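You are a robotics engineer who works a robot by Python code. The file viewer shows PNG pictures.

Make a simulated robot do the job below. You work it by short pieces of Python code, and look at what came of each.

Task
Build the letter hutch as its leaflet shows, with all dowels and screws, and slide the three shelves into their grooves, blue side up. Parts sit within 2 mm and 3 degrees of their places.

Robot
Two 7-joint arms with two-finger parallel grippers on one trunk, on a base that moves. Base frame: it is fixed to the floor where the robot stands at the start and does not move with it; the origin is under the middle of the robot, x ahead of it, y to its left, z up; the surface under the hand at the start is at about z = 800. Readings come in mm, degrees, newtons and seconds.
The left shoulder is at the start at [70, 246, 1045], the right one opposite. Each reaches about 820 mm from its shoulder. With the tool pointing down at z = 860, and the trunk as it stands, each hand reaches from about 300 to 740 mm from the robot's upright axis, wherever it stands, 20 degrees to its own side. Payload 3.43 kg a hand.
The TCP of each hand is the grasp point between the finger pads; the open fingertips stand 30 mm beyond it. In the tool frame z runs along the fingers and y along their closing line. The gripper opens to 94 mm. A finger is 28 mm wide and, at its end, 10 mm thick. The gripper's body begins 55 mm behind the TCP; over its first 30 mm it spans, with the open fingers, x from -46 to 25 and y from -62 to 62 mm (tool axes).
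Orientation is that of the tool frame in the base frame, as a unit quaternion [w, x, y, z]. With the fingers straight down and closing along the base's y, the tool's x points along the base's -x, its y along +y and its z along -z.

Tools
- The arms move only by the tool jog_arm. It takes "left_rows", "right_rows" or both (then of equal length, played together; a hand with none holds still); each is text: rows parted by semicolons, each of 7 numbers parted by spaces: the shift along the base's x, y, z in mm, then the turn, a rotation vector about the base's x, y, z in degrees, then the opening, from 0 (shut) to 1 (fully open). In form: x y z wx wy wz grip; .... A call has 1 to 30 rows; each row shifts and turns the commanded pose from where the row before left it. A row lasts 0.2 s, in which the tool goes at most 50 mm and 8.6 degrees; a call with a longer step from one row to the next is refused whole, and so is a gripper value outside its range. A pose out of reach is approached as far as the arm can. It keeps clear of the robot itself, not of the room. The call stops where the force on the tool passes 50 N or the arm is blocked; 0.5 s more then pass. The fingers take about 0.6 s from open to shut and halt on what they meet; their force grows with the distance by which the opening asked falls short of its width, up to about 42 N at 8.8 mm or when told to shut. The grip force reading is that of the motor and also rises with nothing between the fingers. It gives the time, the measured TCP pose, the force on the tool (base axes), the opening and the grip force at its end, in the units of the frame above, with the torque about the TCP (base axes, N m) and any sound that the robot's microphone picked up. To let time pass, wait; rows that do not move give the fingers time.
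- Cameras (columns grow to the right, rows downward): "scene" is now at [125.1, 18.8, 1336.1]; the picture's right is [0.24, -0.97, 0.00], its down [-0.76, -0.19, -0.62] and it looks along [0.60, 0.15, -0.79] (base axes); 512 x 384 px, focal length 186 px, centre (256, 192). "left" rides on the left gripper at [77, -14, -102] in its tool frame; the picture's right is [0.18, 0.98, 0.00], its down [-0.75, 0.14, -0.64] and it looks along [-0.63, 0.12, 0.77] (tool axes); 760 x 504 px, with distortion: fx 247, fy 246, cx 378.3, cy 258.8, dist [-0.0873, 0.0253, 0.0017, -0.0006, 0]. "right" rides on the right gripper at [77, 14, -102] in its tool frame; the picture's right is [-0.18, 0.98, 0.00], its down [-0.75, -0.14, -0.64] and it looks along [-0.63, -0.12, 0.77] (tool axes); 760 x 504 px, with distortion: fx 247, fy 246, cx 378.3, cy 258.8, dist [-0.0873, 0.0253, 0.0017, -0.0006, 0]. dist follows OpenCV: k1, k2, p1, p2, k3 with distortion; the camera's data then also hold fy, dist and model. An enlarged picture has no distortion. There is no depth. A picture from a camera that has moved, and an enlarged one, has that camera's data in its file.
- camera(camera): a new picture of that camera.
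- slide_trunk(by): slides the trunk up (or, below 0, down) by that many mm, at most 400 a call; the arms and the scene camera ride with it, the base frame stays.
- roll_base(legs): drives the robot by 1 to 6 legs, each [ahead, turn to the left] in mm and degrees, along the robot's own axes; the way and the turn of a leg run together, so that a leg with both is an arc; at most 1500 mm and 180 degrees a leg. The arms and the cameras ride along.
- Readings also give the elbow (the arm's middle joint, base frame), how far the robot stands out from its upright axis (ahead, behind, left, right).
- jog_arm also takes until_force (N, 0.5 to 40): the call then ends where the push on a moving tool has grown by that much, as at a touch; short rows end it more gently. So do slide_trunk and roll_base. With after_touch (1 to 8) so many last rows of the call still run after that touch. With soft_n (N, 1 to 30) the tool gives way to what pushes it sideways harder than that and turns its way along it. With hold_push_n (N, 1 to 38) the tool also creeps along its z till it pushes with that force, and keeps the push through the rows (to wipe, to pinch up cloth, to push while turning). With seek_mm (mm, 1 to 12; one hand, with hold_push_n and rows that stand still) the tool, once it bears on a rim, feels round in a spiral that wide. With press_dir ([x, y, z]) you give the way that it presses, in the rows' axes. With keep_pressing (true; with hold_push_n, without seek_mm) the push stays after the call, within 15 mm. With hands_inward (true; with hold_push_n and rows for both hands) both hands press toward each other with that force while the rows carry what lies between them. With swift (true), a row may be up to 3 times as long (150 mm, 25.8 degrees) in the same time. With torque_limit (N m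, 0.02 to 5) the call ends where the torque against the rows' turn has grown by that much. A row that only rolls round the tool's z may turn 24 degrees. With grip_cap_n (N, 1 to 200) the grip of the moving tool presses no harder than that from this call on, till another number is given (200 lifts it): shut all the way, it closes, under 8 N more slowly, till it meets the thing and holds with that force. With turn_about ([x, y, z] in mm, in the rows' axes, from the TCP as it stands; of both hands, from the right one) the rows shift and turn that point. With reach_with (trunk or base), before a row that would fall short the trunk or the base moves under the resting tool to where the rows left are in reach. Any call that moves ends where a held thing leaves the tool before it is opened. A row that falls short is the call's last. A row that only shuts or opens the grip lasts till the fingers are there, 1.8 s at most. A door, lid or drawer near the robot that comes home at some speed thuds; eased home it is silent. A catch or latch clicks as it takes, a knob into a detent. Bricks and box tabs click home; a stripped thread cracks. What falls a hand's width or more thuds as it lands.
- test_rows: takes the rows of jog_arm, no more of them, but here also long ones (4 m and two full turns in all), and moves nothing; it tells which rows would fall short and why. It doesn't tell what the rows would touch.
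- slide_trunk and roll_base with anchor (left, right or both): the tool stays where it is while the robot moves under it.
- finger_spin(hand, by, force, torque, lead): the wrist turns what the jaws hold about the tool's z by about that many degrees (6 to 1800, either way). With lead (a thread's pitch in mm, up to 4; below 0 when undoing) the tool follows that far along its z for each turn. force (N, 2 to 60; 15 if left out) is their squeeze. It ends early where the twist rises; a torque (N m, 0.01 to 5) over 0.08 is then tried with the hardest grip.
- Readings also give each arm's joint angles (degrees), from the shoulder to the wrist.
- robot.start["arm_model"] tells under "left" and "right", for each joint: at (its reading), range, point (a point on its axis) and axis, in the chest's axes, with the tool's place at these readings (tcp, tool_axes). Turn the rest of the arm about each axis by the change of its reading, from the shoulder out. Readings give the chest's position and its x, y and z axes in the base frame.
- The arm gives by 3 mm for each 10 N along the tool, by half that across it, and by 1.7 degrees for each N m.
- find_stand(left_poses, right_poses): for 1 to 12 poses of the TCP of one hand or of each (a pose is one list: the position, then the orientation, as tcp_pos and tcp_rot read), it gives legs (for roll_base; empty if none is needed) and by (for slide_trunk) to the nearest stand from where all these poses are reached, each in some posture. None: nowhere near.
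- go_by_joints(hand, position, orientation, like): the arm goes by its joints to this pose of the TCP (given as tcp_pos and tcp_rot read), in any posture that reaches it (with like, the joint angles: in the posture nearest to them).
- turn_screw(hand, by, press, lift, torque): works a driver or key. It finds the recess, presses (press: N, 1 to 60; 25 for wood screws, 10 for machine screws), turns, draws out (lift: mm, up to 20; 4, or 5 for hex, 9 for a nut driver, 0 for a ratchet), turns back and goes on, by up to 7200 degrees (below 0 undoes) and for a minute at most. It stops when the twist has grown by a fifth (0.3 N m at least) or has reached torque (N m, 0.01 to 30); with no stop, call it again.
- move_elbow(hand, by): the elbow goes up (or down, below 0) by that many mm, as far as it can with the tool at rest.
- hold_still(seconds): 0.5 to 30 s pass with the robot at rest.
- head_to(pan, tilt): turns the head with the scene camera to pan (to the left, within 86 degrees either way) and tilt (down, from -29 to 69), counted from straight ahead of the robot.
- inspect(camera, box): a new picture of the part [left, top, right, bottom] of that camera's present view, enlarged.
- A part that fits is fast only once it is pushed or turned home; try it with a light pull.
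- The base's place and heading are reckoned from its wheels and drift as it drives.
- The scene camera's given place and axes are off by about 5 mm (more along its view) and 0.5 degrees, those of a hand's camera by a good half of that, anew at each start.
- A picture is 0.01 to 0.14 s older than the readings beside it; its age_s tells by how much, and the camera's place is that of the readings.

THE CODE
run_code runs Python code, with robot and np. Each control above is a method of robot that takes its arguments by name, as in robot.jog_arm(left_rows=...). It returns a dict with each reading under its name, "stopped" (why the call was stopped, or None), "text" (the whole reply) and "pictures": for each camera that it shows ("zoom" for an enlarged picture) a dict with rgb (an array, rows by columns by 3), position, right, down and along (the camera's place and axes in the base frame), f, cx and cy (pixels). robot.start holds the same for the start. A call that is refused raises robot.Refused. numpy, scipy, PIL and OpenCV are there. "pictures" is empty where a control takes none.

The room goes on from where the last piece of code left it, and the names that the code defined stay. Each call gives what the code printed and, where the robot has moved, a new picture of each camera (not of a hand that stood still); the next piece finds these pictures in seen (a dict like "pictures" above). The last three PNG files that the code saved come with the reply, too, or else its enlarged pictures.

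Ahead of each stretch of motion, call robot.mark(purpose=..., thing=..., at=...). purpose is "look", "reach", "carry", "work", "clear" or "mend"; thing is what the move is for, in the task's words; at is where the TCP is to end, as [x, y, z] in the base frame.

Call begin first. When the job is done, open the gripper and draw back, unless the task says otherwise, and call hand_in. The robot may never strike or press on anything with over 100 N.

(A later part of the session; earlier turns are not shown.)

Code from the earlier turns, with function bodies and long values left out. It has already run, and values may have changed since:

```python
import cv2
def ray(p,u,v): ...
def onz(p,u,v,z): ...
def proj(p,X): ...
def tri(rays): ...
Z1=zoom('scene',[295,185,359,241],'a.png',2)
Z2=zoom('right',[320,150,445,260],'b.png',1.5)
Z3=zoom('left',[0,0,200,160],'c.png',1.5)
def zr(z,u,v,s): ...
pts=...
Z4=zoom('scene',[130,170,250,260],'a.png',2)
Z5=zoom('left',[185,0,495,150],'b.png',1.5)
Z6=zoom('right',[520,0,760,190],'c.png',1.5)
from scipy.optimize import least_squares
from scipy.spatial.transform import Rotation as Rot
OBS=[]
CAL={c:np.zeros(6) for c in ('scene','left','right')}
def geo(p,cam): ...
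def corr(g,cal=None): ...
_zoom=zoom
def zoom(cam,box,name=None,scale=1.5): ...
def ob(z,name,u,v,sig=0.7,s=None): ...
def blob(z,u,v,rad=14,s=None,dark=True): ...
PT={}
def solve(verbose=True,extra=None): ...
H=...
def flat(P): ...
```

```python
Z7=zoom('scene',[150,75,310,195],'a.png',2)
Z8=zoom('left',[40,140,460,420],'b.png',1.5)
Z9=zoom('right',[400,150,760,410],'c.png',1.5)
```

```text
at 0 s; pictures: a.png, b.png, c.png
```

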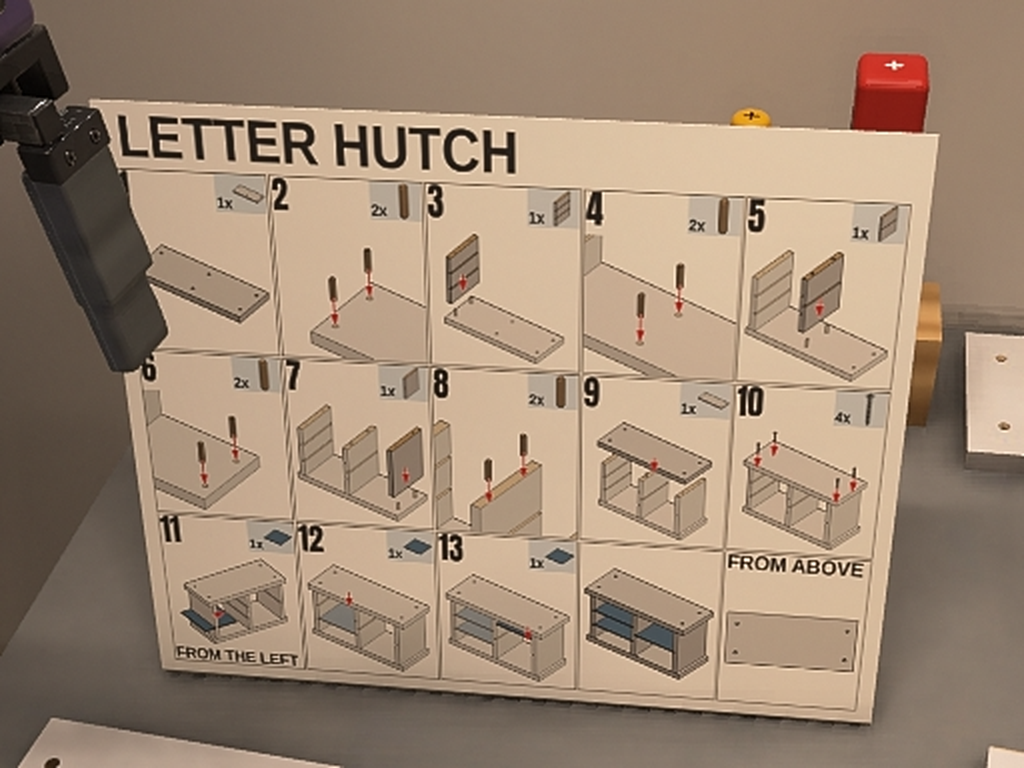

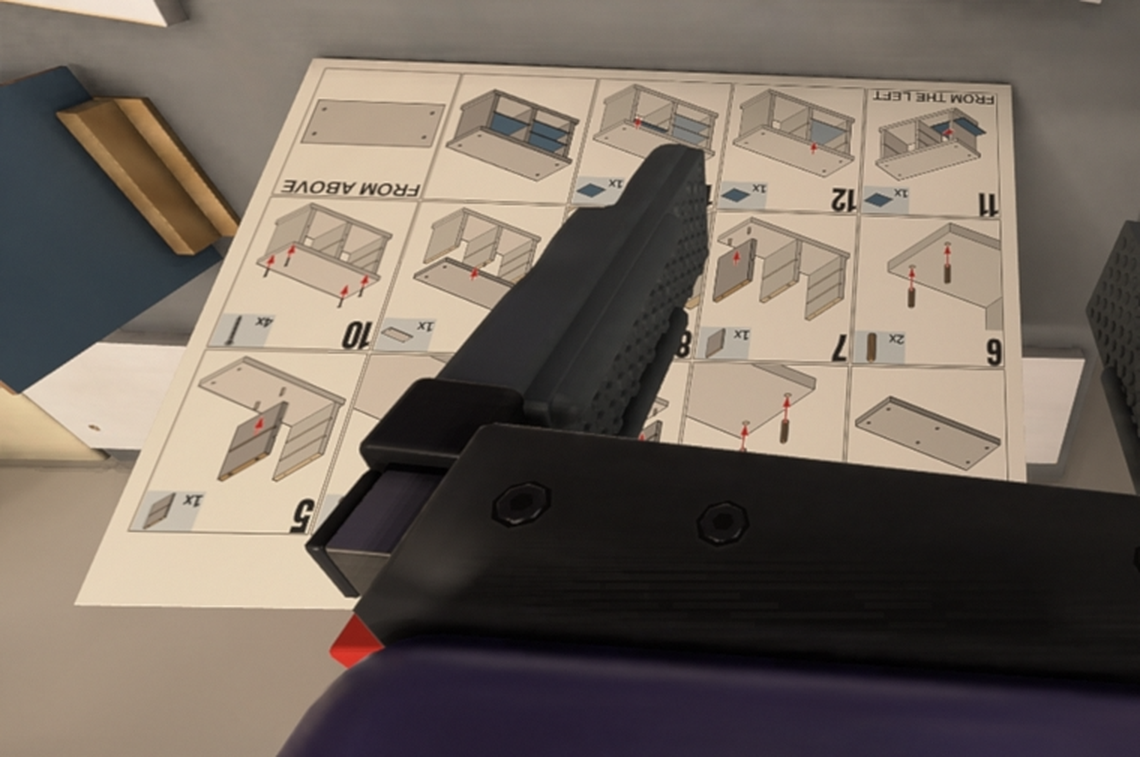

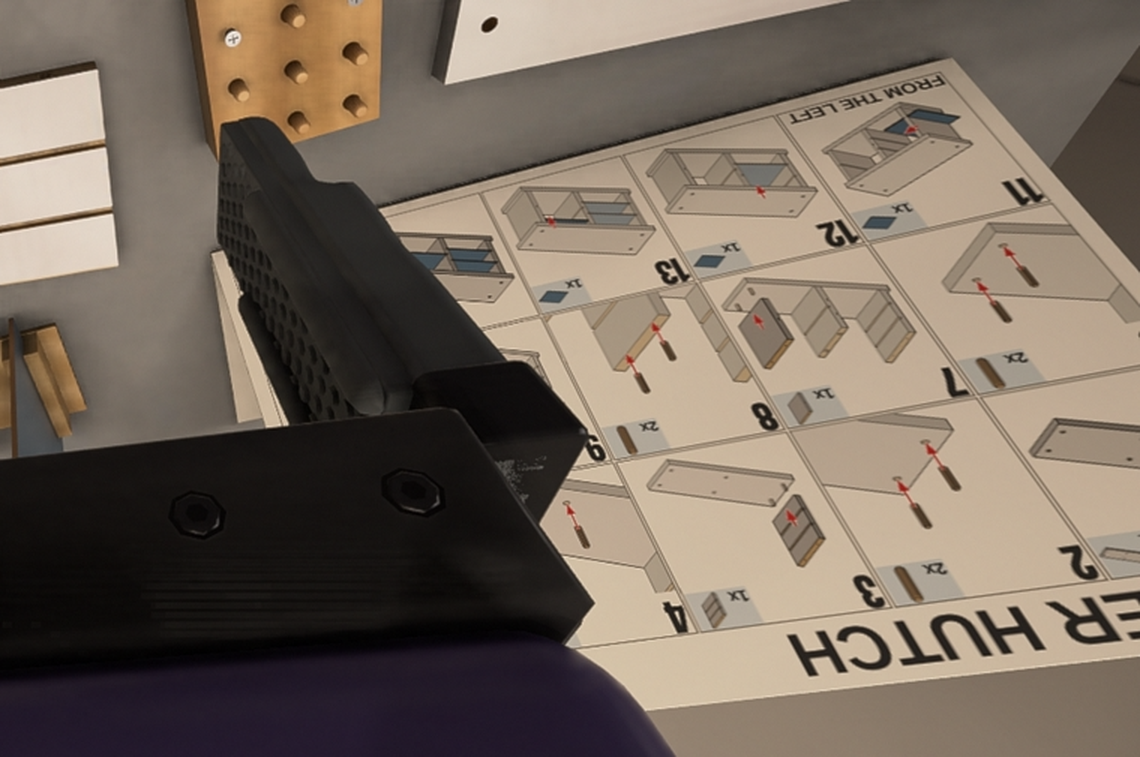

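```python
for n,l in {'lfBL':[(Z7,163,668),(Z8,1011,84),(Z9,953,59),(Z5,829,644),(Z4,386,82)],'lfBR':[(Z7,871,722),(Z8,313,59)],'lfTR':[(Z7,939,134),(Z8,75,605)],
 'lfg1':[(Z7,297,522),(Z8,860,216),(Z9,865,242)],'lfg2':[(Z7,285,360),(Z8,851,365),(Z9,976,396)],'lfg3':[(Z7,431,367),(Z8,690,361),(Z9,793,430)],'lfg4':[(Z7,735,383),(Z8,370,353)],'lfg5':[(Z7,581,375),(Z9,615,461)]}.items():
    for z,u,v in l: ob(z,n,u,v,1.0)
s=solve(extra=flat,verbose=1)
for n in PT:
    if n.startswith('lf'): print(n,PT[n])
def zo(z,u,v,h): return onz(corr(geo(z,z['cam'])),u/z['s'],v/z['s'],h)
def zray(z,u,v): return ray(corr(geo(z,z['cam'])),u/z['s'],v/z['s'])
print('red',tri([zray(Z7,858,58),zray(Z8,330,652)]))
print('panelL',zo(Z8,1085,359,822),zo(Z8,1058,463,822))
print('top',zo(Z7,967,334,822),zo(Z7,965,454,822),zo(Z7,1002,358,822),zo(Z7,1005,426,822),zo(Z8,96,427,822))
Z10=zoom('scene',[236,192,300,248],'a.png',2)
Z11=zoom('right',[425,95,545,205],'b.png',1.5)
Z12=zoom('scene',[290,100,450,290],'c.png',2)
```

```text
rms 0.46951988578908926
scene [ 0.29  1.59 -1.26 -0.2  -0.4   0.19] sd [1.86 2.08 2.67 0.16 0.15 0.13]
left [ 0.3  -1.01 -0.13 -0.02  0.03  0.19] sd [2.09 1.81 2.52 0.17 0.13 0.14]
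right [ 0.28  1.52  0.44  0.05 -0.07 -0.05] sd [2.03 1.74 2.39 0.13 0.13 0.13]
  bad scene dv_g1a [1.57 3.42]
lfBL [499.37 431.65 813.07]
lfBR [559.44  20.18 813.02]
lfTR [ 707.71   41.17 1069.27]
lfg1 [559.38 352.08 891.66]
lfg2 [601.92 358.   967.57]
lfg3 [610.47 278.48 970.4 ]
lfg4 [636.53 120.78 968.09]
lfg5 [622.5  199.16 969.55]
red (array([ 801.78,   93.41, 1053.88]), [6.86139229282233, 6.861392292822455])
panelL [700.89 550.17 822.  ] [836.37 571.99 822.  ]
top [940.45   6.18 822.  ] [798.96  -6.74 822.  ] [915.84 -21.74 822.  ] [835.89 -30.43 822.  ] [ 943.57 -305.14  822.  ]
at 0 s; pictures: a.png, b.png, c.png
```

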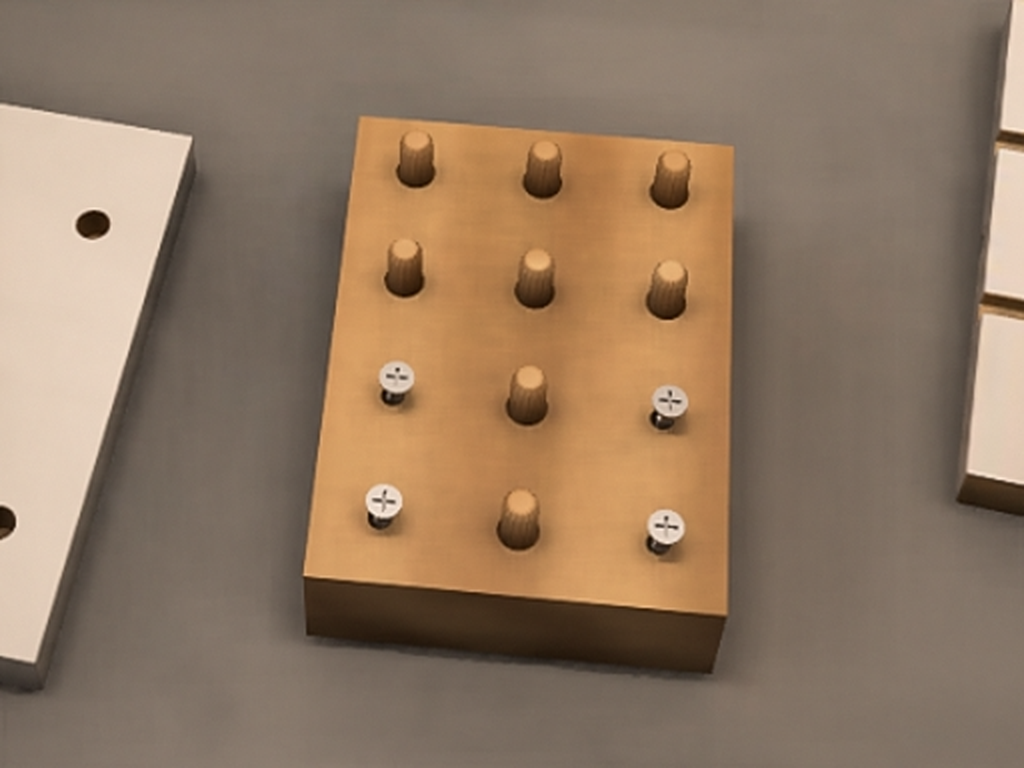

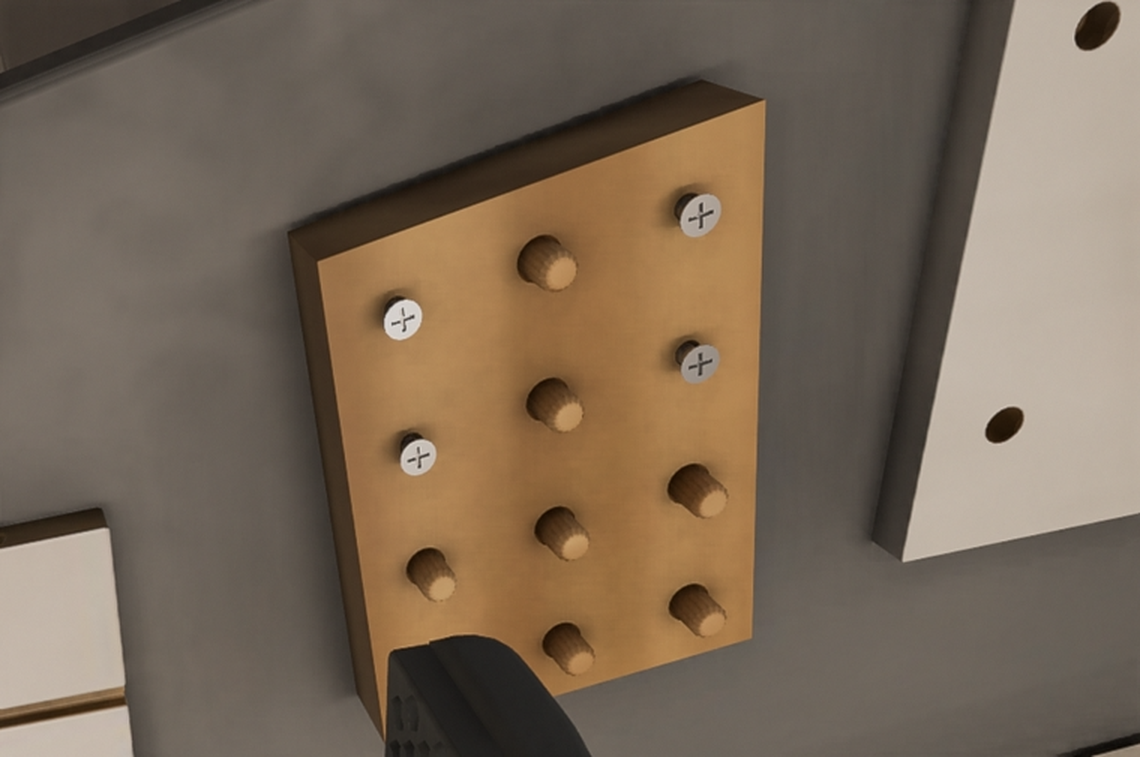

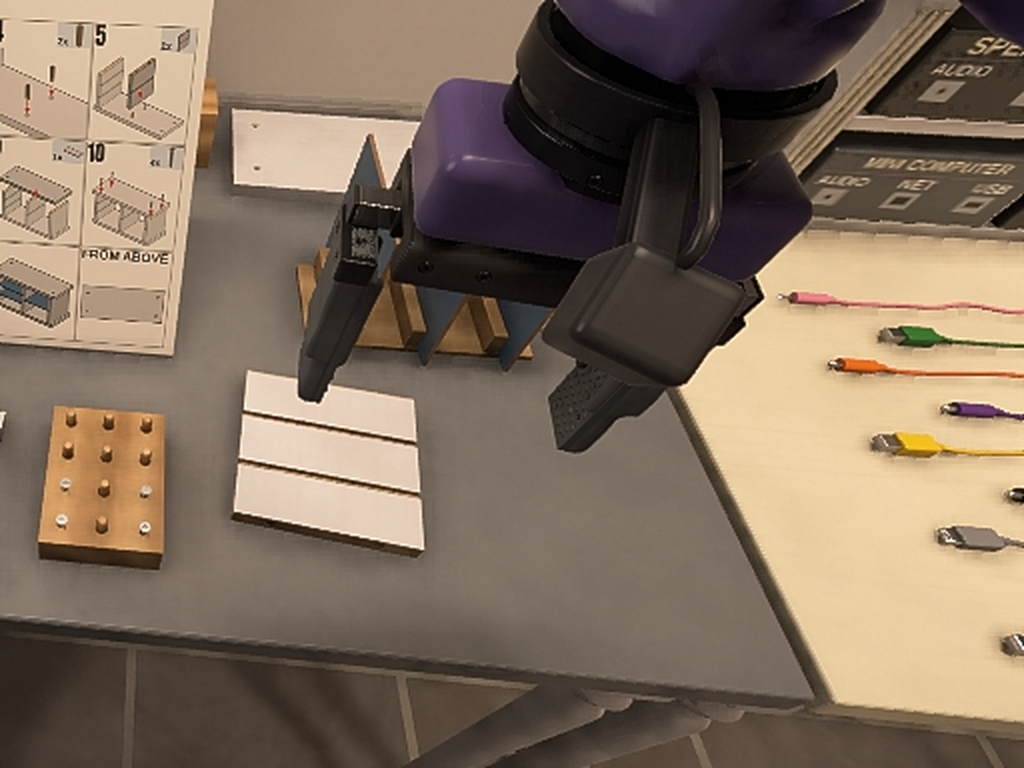

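```python
D={'d3L':[(Z10,417,143),(Z11,711,623),(Z3,792,431)],'d3M':[(Z10,545,152),(Z11,580,661),(Z3,676,427)],'d3R':[(Z10,675,163),(Z3,561,424)],
'd2L':[(Z10,405,249),(Z11,713,504),(Z3,721,287)],'d2M':[(Z10,537,261),(Z11,575,546),(Z3,596,280)],'d2R':[(Z10,671,272),(Z11,442,587),(Z3,471,273)],
'd1M':[(Z10,531,378),(Z11,569,417),(Z3,505,106)],'d0M':[(Z10,521,502),(Z11,562,275)],
's1L':[(Z10,397,378),(Z11,700,364),(Z3,651,119)],'s1R':[(Z10,670,402),(Z11,418,457),(Z3,388,105)],'s0L':[(Z10,384,501),(Z11,701,215)],'s0R':[(Z10,666,527),(Z11,403,319)],
'kBL':[(Z10,360,116),(Z11,752,638),(Z3,909,497)],'kBR':[(Z10,734,146),(Z3,591,484)],'kFL':[(Z10,304,574),(Z11,765,100)],'kFR':[(Z10,728,616),(Z11,318,262)],'kBLb':[(Z3,973,484),(Z5,37,392)]}
del D['kBLb']
for n,l in D.items():
    for z,u,v in l: ob(z,n,u,v,1.0)
def flat2(P):
    r=flat(P)
    for n in ['kBR','kFL','kFR']: r.append((P[n][2]-P['kBL'][2])/0.1)
    for n in ['d3M','d3R','d2L','d2M','d2R','d1M','d0M']: r.append((P[n][2]-P['d3L'][2])/0.2)
    for n in ['s1R','s0L','s0R']: r.append((P[n][2]-P['s1L'][2])/0.2)
    return r
s=solve(extra=flat2,verbose=1)
for n in D: print(n,PT[n])
for n in H: print(n,PT[n])
r=robot.test_rows(left_rows="-70 -320 -200 0 0 0 0.2; 0 0 -30 0 0 0 0.2;0 0 40 0 0 0 0.2; 30 400 0 0 0 0 0.2; 0 0 -50 0 0 0 0.2")
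print(r)
```

```text
rms 0.4389494084283851
scene [ 0.33  1.04 -1.18 -0.22 -0.41  0.19] sd [1.8  1.94 2.67 0.14 0.14 0.13]
left [ 0.29 -0.96 -0.21 -0.09  0.05  0.21] sd [2.09 1.77 2.52 0.16 0.13 0.14]
right [ 0.24  1.28  0.5  -0.01 -0.06 -0.03] sd [2.03 1.68 2.38 0.12 0.12 0.13]
  bad scene dv_g1a [1.48 3.63]
d3L [450.69  88.3  850.78]
d3M [455.03  58.84 850.74]
d3R [459.65  29.33 850.76]
d2L [421.78  84.1  850.77]
d2M [425.8   54.53 850.83]
d2R [429.94  25.   850.89]
d1M [396.22  50.2  850.82]
d0M [367.36  46.11 850.77]
s1L [392.27  78.74 846.07]
s1R [400.81  19.81 846.09]
s0L [362.65  74.52 846.07]
s0R [371.22  15.64 846.06]
kBL [463.81 105.12 837.21]
kBR [476.9   17.03 837.21]
kFL [346.23  87.85 837.21]
kFR [358.97  -0.21 837.21]
hLb [416.41 448.   822.32]
hLf [337.18 444.72 822.32]
hMb [422.19 305.03 822.32]
hMf [342.9 301.8 822.3]
hRb [428.01 161.97 822.33]
hRf [348.61 158.71 822.32]
{'stopped': None, 'text': "left hand would fall short: row 1, 2, 3, 4 (row 1: the arm would meet the robot's body; short by 309.0 mm and 0.0 degrees; another posture of the arm reaches the last pose; with reach_with the robot looks for a place from which the rows are in reach)", 'left hand would fall short': "row 1, 2, 3, 4 (row 1: the arm would meet the robot's body; short by 309.0 mm and 0.0 degrees; another posture of the arm reaches the last pose; with reach_with the robot looks for a place from which the rows are in reach)", 'pictures': {}}
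at 0 s; pictures: scene
```

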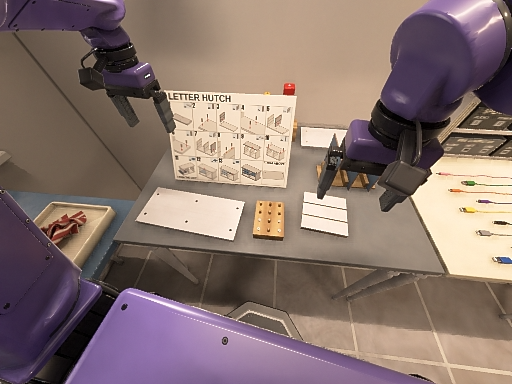

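```python
AM=robot.start['arm_model']
ST=robot.start
def q2R(q): return Rot.from_quat([q[1],q[2],q[3],q[0]]).as_matrix()
def R2q(R):
    q=Rot.from_matrix(R).as_quat(); return [float(q[3]),float(q[0]),float(q[1]),float(q[2])]
def fk(hand,q,chest=None):
    m=AM[hand]; R=np.eye(3); t=np.zeros(3); pts=[]; ax=[]
    for i in range(7):
        p=np.array(m['point'][i]); a=np.array(m['axis'][i]); a=a/np.linalg.norm(a)
        pts.append(R@p+t); ax.append(R@a)
        Ri=Rot.from_rotvec(a*np.radians(q[i]-m['at'][i])).as_matrix()
        t=R@(p-Ri@p)+t; R=R@Ri
    tcp=R@np.array(m['tcp'])+t; T=R@np.array(m['tool_axes']).T
    pts=np.array(pts)
    if chest is not None:
        c,A=chest; return A@tcp+c, A@T, pts@A.T+c
    return tcp,T,pts
def chest_of(r): return np.array(r['chest position']),np.array(r['chest axes']).T
def ik(hand,pos,R,q0,chest,w=0.002,qref=None):
    lo,hi=np.array(AM[hand]['range']).T
    qref=np.array(q0 if qref is None else qref,float)
    def f(q):
        p,T,_=fk(hand,q,chest)
        return np.r_[p-pos,np.degrees(Rot.from_matrix(T@R.T).as_rotvec())*3,w*(q-qref)]
    s=least_squares(f,np.clip(q0,lo+.5,hi-.5),bounds=(lo,hi))
    return s.x,np.linalg.norm(s.fun[:6])
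def iks(hand,pos,R,chest,n=30,seed=0):
    lo,hi=np.array(AM[hand]['range']).T; rg=np.random.default_rng(seed); out=[]
    for i in range(n):
        q,e=ik(hand,np.array(pos,float),R,rg.uniform(lo,hi),chest,w=0.01,qref=(lo+hi)/2)
        if e<1 and not any(np.abs(q-o).max()<8 for o in out): out.append(q)
    return out
ch=chest_of(ST)
RD=q2R([0,0,1,0])
for h in('left','right'):
    print(h,fk(h,ST[h+'_joint angles'],ch)[0],fk(h,np.zeros(7),ch))
for pos in ([450,88,870],[340,445,860]):
    print(pos)
    for q in iks('left',pos,RD,ch): print(q.round(0),fk('left',q,ch)[2][3].round(0))
for rows in ["0 0 -200 0 0 0 1","-20 -100 -100 0 0 0 1;0 -100 -50 0 0 0 1;0 -80 -50 0 0 0 1;0 0 -30 0 0 0 1"]:
    print(robot.test_rows(left_rows=rows)['text'])
```

```text
left [ 455.19  369.7  1099.82] (array([ 69.17, 246.95, 231.06]), array([[-1.,  0.,  0.],
       [ 0.,  1.,  0.],
       [-0.,  0., -1.]]), array([[  69.2 ,  177.7 , 1045.09],
       [  69.2 ,  247.  , 1045.09],
       [  69.23,  246.93,  958.26],
       [  39.52,  246.94,  755.53],
       [  69.13,  246.95,  648.51],
       [  69.22,  246.98,  421.06],
       [  69.21,  246.97,  366.06]]))
right [ 345.4   -94.   1098.69] (array([  69.06, -245.62,  231.13]), array([[-1.,  0.,  0.],
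       [ 0.,  1.,  0.],
       [-0.,  0., -1.]]), array([[  69.2 , -176.4 , 1045.09],
       [  69.2 , -245.6 , 1045.09],
       [  69.21, -245.57,  958.25],
       [  39.55, -245.57,  755.54],
       [  69.15, -245.62,  648.52],
       [  69.12, -245.64,  421.13],
       [  69.1 , -245.62,  366.13]]))
[450, 88, 870]
[ 57.  26. 128. 109.  -8. 164. 172.] [306. 353. 913.]
[150.  -1.  26. 109.  -3. -51.  49.] [ 239.  227. 1281.]
[ 116.   32.   64.  109.   83.   87. -137.] [ 307.  379. 1148.]
[ -66.  147. -114.  109.  -47.  -89.   95.] [ 309.  382. 1140.]
[340, 445, 860]
[170.  19. -33. 127. 152.  41. 148.] [ 140.  357. 1305.]
[115. 108.  69. 127.  45. 120. 159.] [  18.  531. 1009.]
[  86.  106.   94.  127.  -54. -109.   55.] [  16.  533. 1051.]
[ 131.  -23.  -57.  127. -134.   69.   76.] [ 288.  157. 1214.]
[168.  16. -33. 127.   0. -40. -17.] [ 152.  340. 1308.]
[ -66.   72. -110.  127.  -53. -120.   61.] [  18.  532. 1011.]
every row is in reach
left hand would fall short: row 1, 2, 3, 4 (row 1: the arm would meet the robot's body; short by 25.0 mm and 0.0 degrees; another posture of the arm reaches the last pose; with reach_with the robot looks for a place from which the rows are in reach)
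at 0 s; pictures: scene
```

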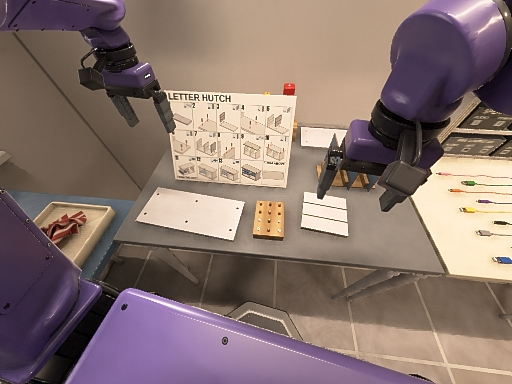

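```python
def swivel(hand,q,chest):
    p=fk(hand,q,chest)[2]; s,e,w=p[1],p[3],p[5]
    n=(w-s)/np.linalg.norm(w-s); up=np.array([0,0,1.])-n*n[2]; up/=np.linalg.norm(up)
    out=np.cross(up,n)*(1 if hand=='left' else -1)
    return np.degrees(np.arctan2((e-s)@out,(e-s)@up))
def ik_sw(hand,pos,R,sw,q0,chest,lim=True):
    lo,hi=np.array(AM[hand]['range']).T
    if not lim: lo=lo-200;hi=hi+200
    def f(q):
        p,T,_=fk(hand,q,chest)
        return np.r_[p-pos,np.degrees(Rot.from_matrix(T@R.T).as_rotvec())*3,0.3*((swivel(hand,q,chest)-sw+180)%360-180)]
    s=least_squares(f,np.clip(q0,lo+.5,hi-.5),bounds=(lo,hi))
    return s.x,np.linalg.norm(s.fun[:6]),swivel(hand,s.x,chest)
q=np.array(ST['left_joint angles']); print(swivel('left',q,ch),swivel('right',ST['right_joint angles'],ch))
p0=fk('left',q,ch)[0]
for sw in range(-20,130,15):
    q,e,s_=ik_sw('left',p0,RD,sw,q,ch,False); print(sw,q.round(0),round(e,1),fk('left',q,ch)[2][3].round(0))
for pos in ([450,88,930],[340,445,860]):
  q=np.array([150,-1,26,109,-3,-51,49.]) 
  for sw in range(0,130,15):
    q,e,s_=ik_sw('left',np.array(pos),RD,sw,q,ch,False); print(pos,sw,q.round(0),round(e,1),fk('left',q,ch)[2][3].round(0))
import inspect
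print([m for m in dir(robot) if not m.startswith('_')])
```

```text
-9.0303484767436 55.39760856376596
-20 [166. -12. -31.  93.  47. -97.  -2.] 0.0 [ 165.  204. 1317.]
-5 [171.  -1. -21.  93.  33. -94.   7.] 0.0 [ 143.  252. 1327.]
10 [174.  10. -11.  93.  20. -95.  18.] 0.0 [ 128.  303. 1325.]
25 [175.  21.  -2.  93.   9. -98.  29.] 0.0 [ 121.  354. 1311.]
40 [ 175.   33.    8.   93.   -1. -104.   41.] 0.0 [ 121.  401. 1286.]
55 [ 171.   44.   20.   93.   -7. -113.   53.] 0.0 [ 129.  442. 1253.]
70 [ 163.   55.   35.   93.  -11. -125.   67.] 0.0 [ 145.  473. 1212.]
85 [ 147.   63.   59.   93.  -10. -141.   82.] 0.0 [ 168.  492. 1167.]
100 [ 121.   66.   92.   93.    3. -167.  109.] 0.0 [ 195.  498. 1122.]
115 [ 117.   66.   96.   93.   15. -180.  122.] 0.6 [ 198.  498. 1115.]
[450, 88, 930] 0 [160.  -8.  21. 107.  16. -60.  39.] 0.0 [ 191.  196. 1304.]
[450, 88, 930] 15 [155.   4.  29. 107.  -2. -63.  54.] 0.0 [ 216.  251. 1297.]
[450, 88, 930] 30 [148.  14.  38. 107. -16. -69.  68.] 0.0 [ 241.  301. 1274.]
[450, 88, 930] 45 [139.  24.  49. 107. -27. -78.  80.] 0.0 [ 265.  343. 1238.]
[450, 88, 930] 60 [127.  31.  62. 107. -35. -90.  91.] 0.0 [ 287.  373. 1191.]
[450, 88, 930] 75 [ 112.   35.   78.  107.  -40. -104.  102.] 0.0 [ 306.  391. 1136.]
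[450, 88, 930] 90 [  97.   36.   95.  107.  -42. -119.  112.] 0.0 [ 319.  394. 1077.]
[450, 88, 930] 105 [  81.   33.  111.  107.  -39. -138.  125.] 0.0 [ 325.  382. 1018.]
[450, 88, 930] 120 [  68.   27.  126.  107.  -23. -170.  151.] 0.0 [326. 357. 963.]
[340, 445, 860] 0 [164.  11. -35. 127.  10. -40. -26.] 0.0 [ 168.  319. 1309.]
[340, 445, 860] 15 [173.  23. -32. 127. -14. -43.  -4.] 0.0 [ 128.  374. 1300.]
[340, 445, 860] 30 [181.  35. -31. 127. -32. -52.  14.] 0.0 [  91.  425. 1274.]
[340, 445, 860] 45 [191.  47. -32. 127. -43. -64.  28.] 0.0 [  59.  470. 1232.]
[340, 445, 860] 60 [204.  59. -38. 127. -50. -78.  38.] 0.0 [  35.  504. 1178.]
[340, 445, 860] 75 [227.  69. -53. 127. -53. -93.  47.] 0.0 [  21.  525. 1115.]
[340, 445, 860] 90 [ 269.   74.  -88.  127.  -54. -110.   56.] 0.0 [  16.  533. 1047.]
[340, 445, 860] 105 [ 313.   69. -125.  127.  -51. -129.   66.] 0.0 [ 22. 527. 979.]
[340, 445, 860] 120 [ 337.   60. -141.  127.  -42. -154.   82.] 0.0 [ 38. 506. 916.]
['Refused', 'start']
at 0 s; pictures: none, as the robot has not moved
```

```python
def chz(dz,dx=0,dy=0,yaw=0): return (np.array([dx,dy,1045.+dz]),Rot.from_euler('z',yaw,degrees=True).as_matrix())
for dz in (120,200):
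  for pos in ([457,368,1099],[450,88,900],[340,445,860]):
    q=np.array([150,-1,6,109,-3,-51,19.]) 
    for sw in range(0,100,20):
        q,e,s_=ik_sw('left',np.array(pos),RD,sw,q,chz(dz),False); print(dz,pos,sw,q.round(0),round(e,1),fk('left',q,chz(dz))[2][3].round(0))
```

```text
120 [457, 368, 1099] 0 [166.   5. -17. 106.  19. -69.   2.] 0.0 [ 169.  278. 1437.]
120 [457, 368, 1099] 20 [169.  21.  -7. 106.  -2. -73.  20.] 0.0 [ 150.  354. 1424.]
120 [457, 368, 1099] 40 [170.  38.   3. 106. -17. -82.  37.] 0.0 [ 140.  423. 1385.]
120 [457, 368, 1099] 60 [165.  55.  17. 106. -28. -97.  53.] 0.0 [ 142.  477. 1327.]
120 [457, 368, 1099] 80 [ 147.   69.   45.  106.  -32. -115.   68.] 0.0 [ 155.  510. 1256.]
120 [450, 88, 900] 0 [141. -15.  17. 107.   9. -36.  32.] 0.0 [ 268.  164. 1362.]
120 [450, 88, 900] 20 [134.   1.  27. 107. -25. -41.  60.] 0.0 [ 296.  238. 1348.]
120 [450, 88, 900] 40 [125.  15.  39. 107. -46. -55.  79.] 0.0 [ 316.  305. 1308.]
120 [450, 88, 900] 60 [112.  27.  54. 107. -58. -71.  91.] 0.0 [ 326.  357. 1248.]
120 [450, 88, 900] 80 [ 94.  35.  74. 107. -65. -90.  99.] 0.0 [ 324.  388. 1173.]
120 [340, 445, 860] 0 [145.  23. -29. 122.   5. -19. -32.] 0.0 [ 242.  373. 1363.]
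120 [340, 445, 860] 20 [155.  39. -26. 122. -46. -28.  14.] 0.0 [ 186.  441. 1348.]
120 [340, 445, 860] 40 [167.  56. -28. 122. -64. -45.  32.] 0.0 [ 129.  494. 1306.]
120 [340, 445, 860] 60 [191.  71. -42. 122. -72. -64.  41.] 0.0 [  77.  527. 1242.]
120 [340, 445, 860] 80 [ 262.   78. -104.  122.  -76.  -85.   46.] 0.0 [  37.  535. 1162.]
200 [457, 368, 1099] 0 [157.   7. -16. 110.  14. -54.  -3.] 0.0 [ 207.  289. 1498.]
200 [457, 368, 1099] 20 [161.  24.  -7. 110. -11. -58.  18.] 0.0 [ 184.  367. 1484.]
200 [457, 368, 1099] 40 [162.  41.   3. 110. -29. -70.  37.] 0.0 [ 167.  436. 1443.]
200 [457, 368, 1099] 60 [157.  58.  16. 110. -40. -85.  51.] 0.0 [ 157.  488. 1381.]
200 [457, 368, 1099] 80 [ 135.   73.   46.  110.  -46. -104.   64.] 0.0 [ 157.  518. 1304.]
200 [450, 88, 900] 0 [127. -18.  13. 102.   7. -26.  29.] 0.0 [ 305.  149. 1387.]
200 [450, 88, 900] 20 [122.  -3.  24. 102. -34. -33.  63.] 0.0 [ 330.  220. 1374.]
200 [450, 88, 900] 40 [114.  12.  36. 102. -56. -47.  81.] 0.0 [ 343.  287. 1338.]
200 [450, 88, 900] 60 [102.  24.  51. 102. -68. -64.  90.] 0.0 [ 343.  341. 1283.]
200 [450, 88, 900] 80 [ 86.  32.  70. 102. -76. -82.  96.] 0.0 [ 329.  375. 1215.]
200 [340, 445, 860] 0 [129.  30. -22. 115.   2.  -9. -34.] 0.0 [ 279.  400. 1377.]
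200 [340, 445, 860] 20 [136.  47. -17. 115. -65. -21.  28.] 0.0 [ 223.  463. 1364.]
200 [340, 445, 860] 40 [145.  64. -15. 115. -78. -39.  39.] 0.0 [ 163.  510. 1328.]
200 [340, 445, 860] 60 [166.  81. -26. 115. -84. -58.  43.] 0.0 [ 104.  534. 1271.]
200 [340, 445, 860] 80 [ 304.   80. -155.  115.  -88.  -76.   44.] 0.0 [  54.  534. 1202.]
at 0 s; pictures: none, as the robot has not moved
```

```python
F1=zoom('left',[220,175,320,275],'a.png',1.5)
F2=zoom('left',[420,200,520,300],'b.png',1.5)
def tool_of(r,h): return np.array(r[h+'_tcp_pos']),q2R(r[h+'_tcp_rot'])
p,R=tool_of(ST,'left')
for z in(F1,F2):
    g=geo(z,'left')
    for X in ([14,-47,30],[-14,-47,30],[14,47,30],[-14,47,30]):
        print(X,proj(g,p+R@np.array(X))[0]*1.5)
```

```text
[14, -47, 30] [817.64 111.71]
[-14, -47, 30] [822.5  414.77]
[14, 47, 30] [1973.13  310.94]
[-14, 47, 30] [1854.24  572.66]
[14, -47, 30] [-684.1   -83.01]
[-14, -47, 30] [-679.19  223.18]
[14, 47, 30] [483.33 118.28]
[-14, 47, 30] [363.21 382.7 ]
at 0 s; pictures: a.png, b.png
```

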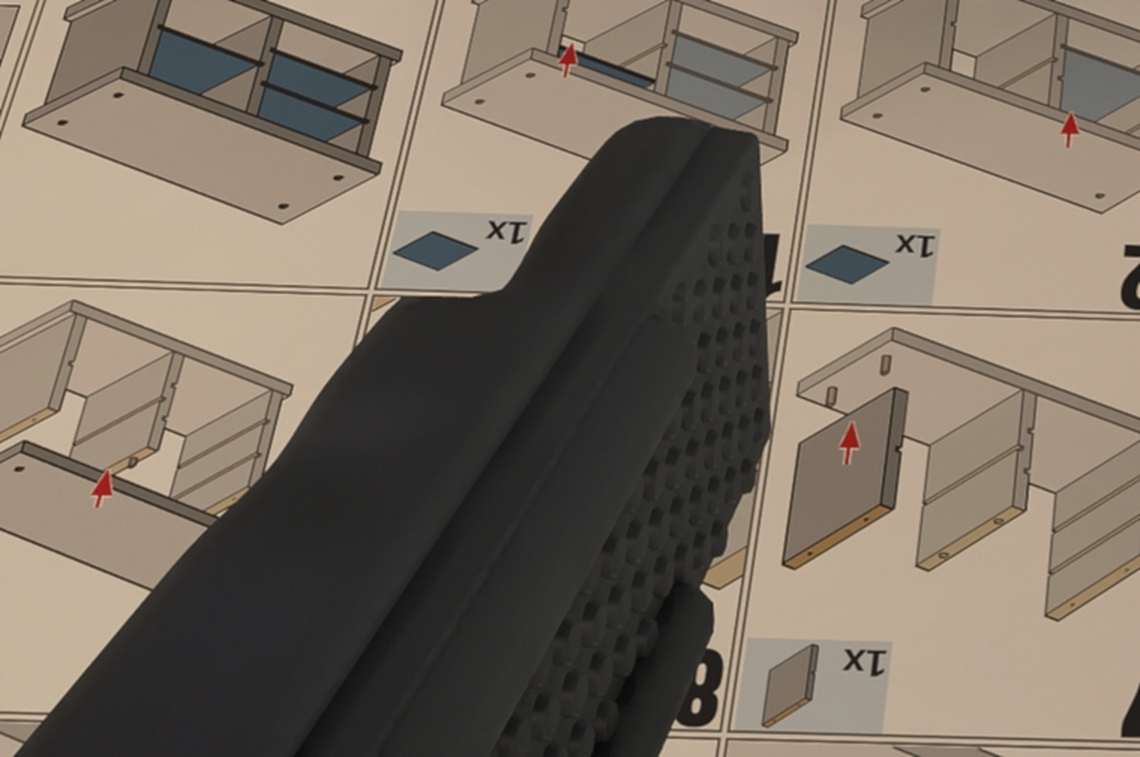

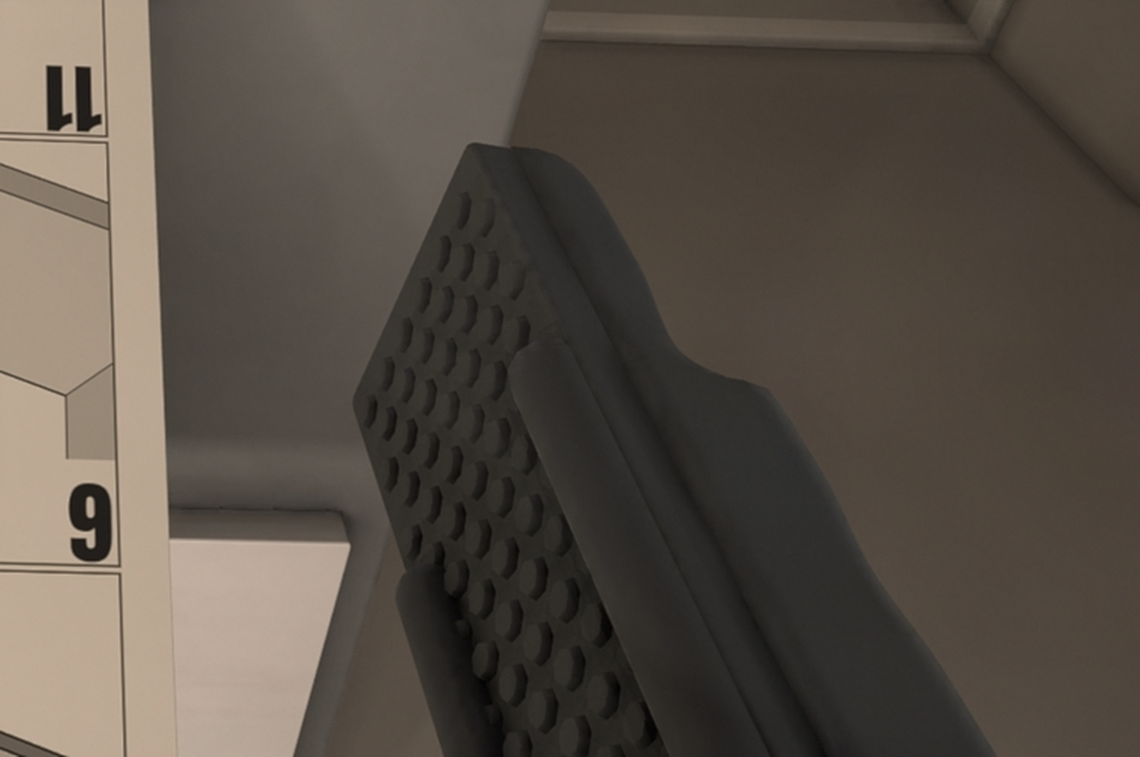

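```python
LAST={'r':ST}
GR={'left':1.0,'right':1.0}
def upd(r):
    if 'left_tcp_pos' in r: LAST['r']=r
    return r
def pose(h): return tool_of(LAST['r'],h)
def Rz(a): return Rot.from_euler('z',a,degrees=True).as_matrix()
def Ry(a): return Rot.from_euler('y',a,degrees=True).as_matrix()
def Rx(a): return Rot.from_euler('x',a,degrees=True).as_matrix()
def show(r,hs=('left','right')):
    print('t',r.get('t'),'stopped:',r.get('stopped'))
    for h in hs:
        p,R=tool_of(r,h)
        print(' ',h,p,'z',(R[:,2]).round(3).tolist(),'y',R[:,1].round(3).tolist(),'F',r[h+'_force'],'T',r[h+'_wrist_torque'],'open',r[h+'_opening'],'gf',r[h+'_grasp_force'],'q',np.round(r[h+'_joint angles']).astype(int).tolist(),'elb',np.round(r[h+'_elbow']).astype(int).tolist())
    known=('t','stopped','text','pictures','trunk travel left (down, up)','robot x, y, heading','stands out','chest position','chest axes','head pan, tilt')
    ex={k:v for k,v in r.items() if k not in known and not any(k==h+'_'+s for h in('left','right') for s in('tcp_pos','tcp_rot','force','wrist_torque','opening','grasp_force','joint angles','elbow'))}
    print('  chest',r.get('chest position'),'base',r.get('robot x, y, heading'),ex if ex else '')
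def path(h,wps,v=40,w=7.5,rnd=25,start=None,n=None):
    """wps: list of (pos,R or None,grip or None). Gives poses per row along a corner-rounded path with eased ends."""
    p,R=pose(h) if start is None else start[:2]; g=GR[h] if start is None or len(start)<3 else start[2]
    P=[np.array(p,float)];Rs=[R];G=[g]
    for wp in wps:
        P.append(P[-1] if wp[0] is None else np.array(wp[0],float)); Rs.append(Rs[-1] if len(wp)<2 or wp[1] is None else wp[1]); G.append(G[-1] if len(wp)<3 or wp[2] is None else wp[2])
    L=[max(np.linalg.norm(P[i+1]-P[i])/v,np.degrees(Rot.from_matrix(Rs[i+1]@Rs[i].T).magnitude())/w,abs(G[i+1]-G[i])*3,1e-3) for i in range(len(P)-1)]
    T=np.r_[0,np.cumsum(L)]; P=np.array(P)
    from scipy.spatial.transform import Slerp
    sl=Slerp(T,Rot.from_matrix(np.array(Rs)))
    tot=T[-1]; a=min(1.5,tot); N=int(np.ceil(tot+a)) if n is None else n
    tt=np.linspace(0,tot+a,N+1)[1:]
    s=np.where(tt<a,tt**2/(2*a),np.where(tt>tot,tot-(tot+a-tt)**2/(2*a),tt-a/2)); s=np.clip(s,0,tot); s[-1]=tot
    out=[]
    for x in s:
        hw=min(rnd/v,x,tot-x); xs=np.linspace(x-hw,x+hw,9)
        pp=np.array([np.interp(xs,T,P[:,k]).mean() for k in range(3)])
        out.append((pp,sl(x).as_matrix(),float(np.interp(x,T,G))))
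    return (P[0],Rs[0]),out
def rows_of(st,out):
    p,R=st; rows=[]
    for pp,RR,g in out:
        rows.append(' '.join('%.3f'%x for x in np.r_[pp-p,np.degrees(Rot.from_matrix(RR@R.T).as_rotvec()),g])); p,R=pp,RR
    return rows
def plan(left=None,right=None,**k):
    pl={h:path(h,w,**k) for h,w in(('left',left),('right',right)) if w}
    N=max(len(o[1]) for o in pl.values())
    pl={h:path(h,w,n=N,**k) for h,w in(('left',left),('right',right)) if w}
    return {h:rows_of(*o) for h,o in pl.items()},N
def test(left=None,right=None,**k):
    rows,N=plan(left,right,**k)
    if N>30:
        k=dict(k); f=(N+1)/27; k['v']=k.get('v',40)*f; k['w']=k.get('w',7.5)*f; rows,N=plan(left,right,**k)
    t=robot.test_rows(**{h+'_rows':';'.join(r) for h,r in rows.items()})['text']; return t
def go(left=None,right=None,v=40,w=7.5,rnd=25,check=True,hold=0,quiet=False,**kw):
    rows,N=plan(left,right,v=v,w=w,rnd=rnd)
    if check:
        t=test(left,right,v=v,w=w,rnd=rnd)
        if 'every row' not in t: print('NOT MOVED:',t); raise RuntimeError('reach')
    for h in rows:
        g=rows[h][-1].split()[-1]; rows[h]+=['0 0 0 0 0 0 '+g]*hold
    N+=hold; nc=int(np.ceil(N/30)); per=int(np.ceil(N/nc))
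    for i in range(0,N,per):
        r=upd(robot.jog_arm(**{h+'_rows':';'.join(x[i:i+per]) for h,x in rows.items()},**kw))
        for h,x in rows.items(): GR[h]=float(x[i:i+per][-1].split()[-1])
        if r['stopped']: break
    if not quiet or r['stopped']: show(r,list(rows))
    return r
def jog(h,rows,**kw):
    if not isinstance(rows,str): rows=';'.join(' '.join('%.3f'%x for x in row) for row in rows)
    r=upd(robot.jog_arm(**{h+'_rows':rows},**kw)); GR[h]=float(rows.split(';')[-1].split()[-1]); show(r,[h]); return r
def mark(p,t,at): robot.mark(purpose=p,thing=t,at=[float(x) for x in at])
mark('reach','dowel',[421.8,84.1,905])
r=upd(robot.slide_trunk(by=150,anchor='left')); show(r)
RT=Rz(8.3)@RD
print(test(left=[([430,150,960],RT,0.4),([421.8,84.1,905],RT,0.19)]))
```

```text
t 2.8 stopped: None
  left [ 457.3  368.8 1098.8] z [0.0, 0.0, -1.0] y [0.0, 1.0, 0.0] F [-0.7, -0.3, -0.2] T [0.0, 0.04, 0.01] open 94.1 gf 0.0 q [160, -3, -22, 108, 29, -64, -9] elb [196, 246, 1457]
  right [ 345.5  -94.2 1248. ] z [0.002, -0.0, -1.0] y [0.002, 1.0, 0.0] F [-0.6, 0.0, 0.6] T [0.02, 0.0, -0.05] open 94.3 gf 0.0 q [149, 37, 71, 112, 102, 112, -148] elb [203, -396, 1406]
  chest [0.2, 0.1, 1196.3] base [-0.3, 0.1, -0.0] 
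every row is in reach
at 3 s; pictures: scene, right
```

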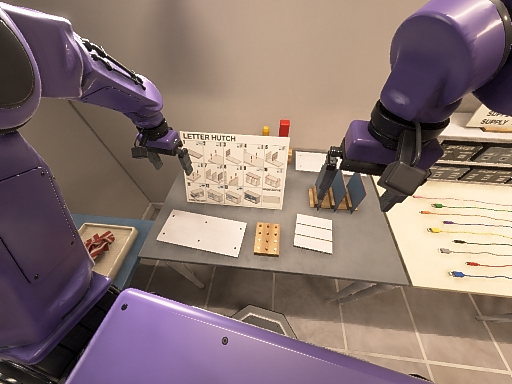

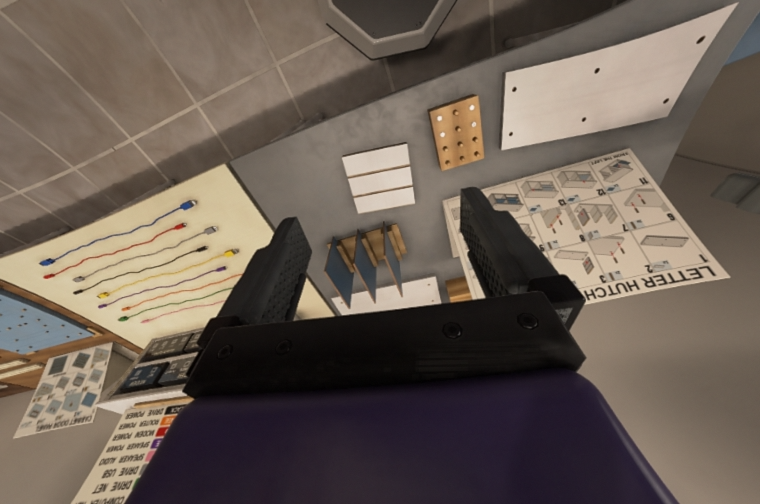

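```python
def cam(c):
    p=robot.camera(camera=c)['pictures'][c]; p['cam']=c; p['s']=1; return p
def zoom_at(c,X,mm=60,name=None,scale=1.5,p=None):
    p=cam(c) if p is None else p
    g=corr(geo(p,c)); uv=proj(g,X)[0]; d=(np.array(X)-g['position'])@g['along']
    Hh,W=p['rgb'].shape[:2]
    hw=max(mm/2*g['f']/d,W/12); hh=hw*Hh/W
    if not(0<uv[0]<W and 0<uv[1]<Hh) or d<0: return None
    cu=np.clip(uv[0],hw,W-hw); cv=np.clip(uv[1],hh,Hh-hh)
    return zoom(c,[cu-hw,cv-hh,cu+hw,cv+hh],name,scale)
def pj(z,X): return proj(corr(geo(z,z['cam'])),X)*z['s']
def rectify(z,c,e1,e2,half,res=0.1):
    """resample picture on the plane through c spanned by e1 (columns), e2 (rows)"""
    hx,hy=(half,half) if np.isscalar(half) else half
    a=np.arange(-hx,hx+1e-6,res); b=np.arange(-hy,hy+1e-6,res); A,B=np.meshgrid(a,b)
    X=np.array(c)+A[...,None]*np.array(e1)+B[...,None]*np.array(e2)
    uv=proj(corr(geo(z,z['cam'])),X.reshape(-1,3)).reshape(*A.shape,2).astype(np.float32)-0.5
    return cv2.remap(z['rgb'],uv[...,0],uv[...,1],cv2.INTER_CUBIC),a,b
def hole(z,X,half=9,thr=0.72,e1=(0,-1,0),e2=(-1,0,0)):
    im,a,b=rectify(z,X,e1,e2,half); g=im.astype(float).mean(2)
    bg=np.median(np.r_[g[0],g[-1],g[:,0],g[:,-1]])
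    m=(g<thr*bg).astype(np.uint8); n,l,stt,cen=cv2.connectedComponentsWithStats(m)
    if n<2: return None
    c0=np.array(g.shape)/2; ok=[i for i in range(1,n) if stt[i,4]>300]
    if not ok: return None
    i=min(ok,key=lambda i:np.linalg.norm(cen[i]-c0))
    cs,_=cv2.findContours((l==i).astype(np.uint8),cv2.RETR_EXTERNAL,cv2.CHAIN_APPROX_NONE); c=max(cs,key=len)
    (u,v),(A,B),an=cv2.fitEllipse(c)
    return np.array(X)+(a[0]+u*0.1)*np.array(e1)+(b[0]+v*0.1)*np.array(e2),A*.1,B*.1
def ob_hole(c,n,p=None,sig=0.3,name=None):
    z=zoom_at(c,PT[n],30,name,p=p)
    if z is None: return
    h=hole(z,PT[n])
    if h is None or not(7<h[1]<11.5 and h[2]-h[1]<1.2): print(c,n,'no',h); return
    uv=pj(z,h[0])[0]; ob(z,n,*uv,sig); print(c,n,h[0]-PT[n],round(h[1],2),round(h[2],2))
for c in('scene','right'):
    p=cam(c)
    for n in H: ob_hole(c,n,p)
s=solve(extra=flat2,verbose=1)
for n in H: print(n,PT[n])
Y1=zoom('scene',[255,110,385,215],'a.png',2)
Y2=zoom('right',[315,200,495,325],'b.png',1.5)
Y3=zoom('scene',[40,150,200,300],'c.png',2)
```

```text
scene hLb [1.34 0.96 0.  ] 8.06 8.23
scene hLf [1.05 0.93 0.  ] 8.09 8.18
scene hMb [1.2 0.6 0. ] 8.17 8.2
scene hMf [0.99 0.53 0.  ] 8.19 8.3
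scene hRb [1.08 0.25 0.  ] 8.11 8.18
scene hRf [0.98 0.29 0.  ] 8.19 8.28
right hLb [1.25 1.6  0.  ] 8.12 8.29
right hLf [0.97 1.52 0.  ] 8.14 8.23
right hMb [1.36 1.18 0.  ] 8.2 8.24
right hMf [1.15 1.08 0.  ] 8.18 8.25
right hRb [1.47 0.7  0.  ] 8.18 8.22
right hRf [1.3  0.69 0.  ] 8.21 8.25
rms 0.48356300649657874
scene [ 1.03  1.56 -3.4  -0.39 -0.46  0.24] sd [1.84 1.69 2.39 0.06 0.11 0.13]
left [ 2.72 -0.67  0.75  0.    0.07  0.28] sd [1.82 1.67 2.41 0.14 0.12 0.13]
right [-1.57  1.71  1.17  0.31 -0.11 -0.04] sd [1.72 1.66 2.4  0.03 0.11 0.13]
  bad scene dv_g1a [1.54 3.85]
hLb [416.56 451.82 817.39]
hLf [336.44 448.77 817.44]
hMb [422.32 307.23 817.41]
hMf [342.2  304.14 817.44]
hRb [428.13 162.62 817.39]
hRf [348.   159.5  817.41]
at 3 s; pictures: a.png, b.png, c.png
```

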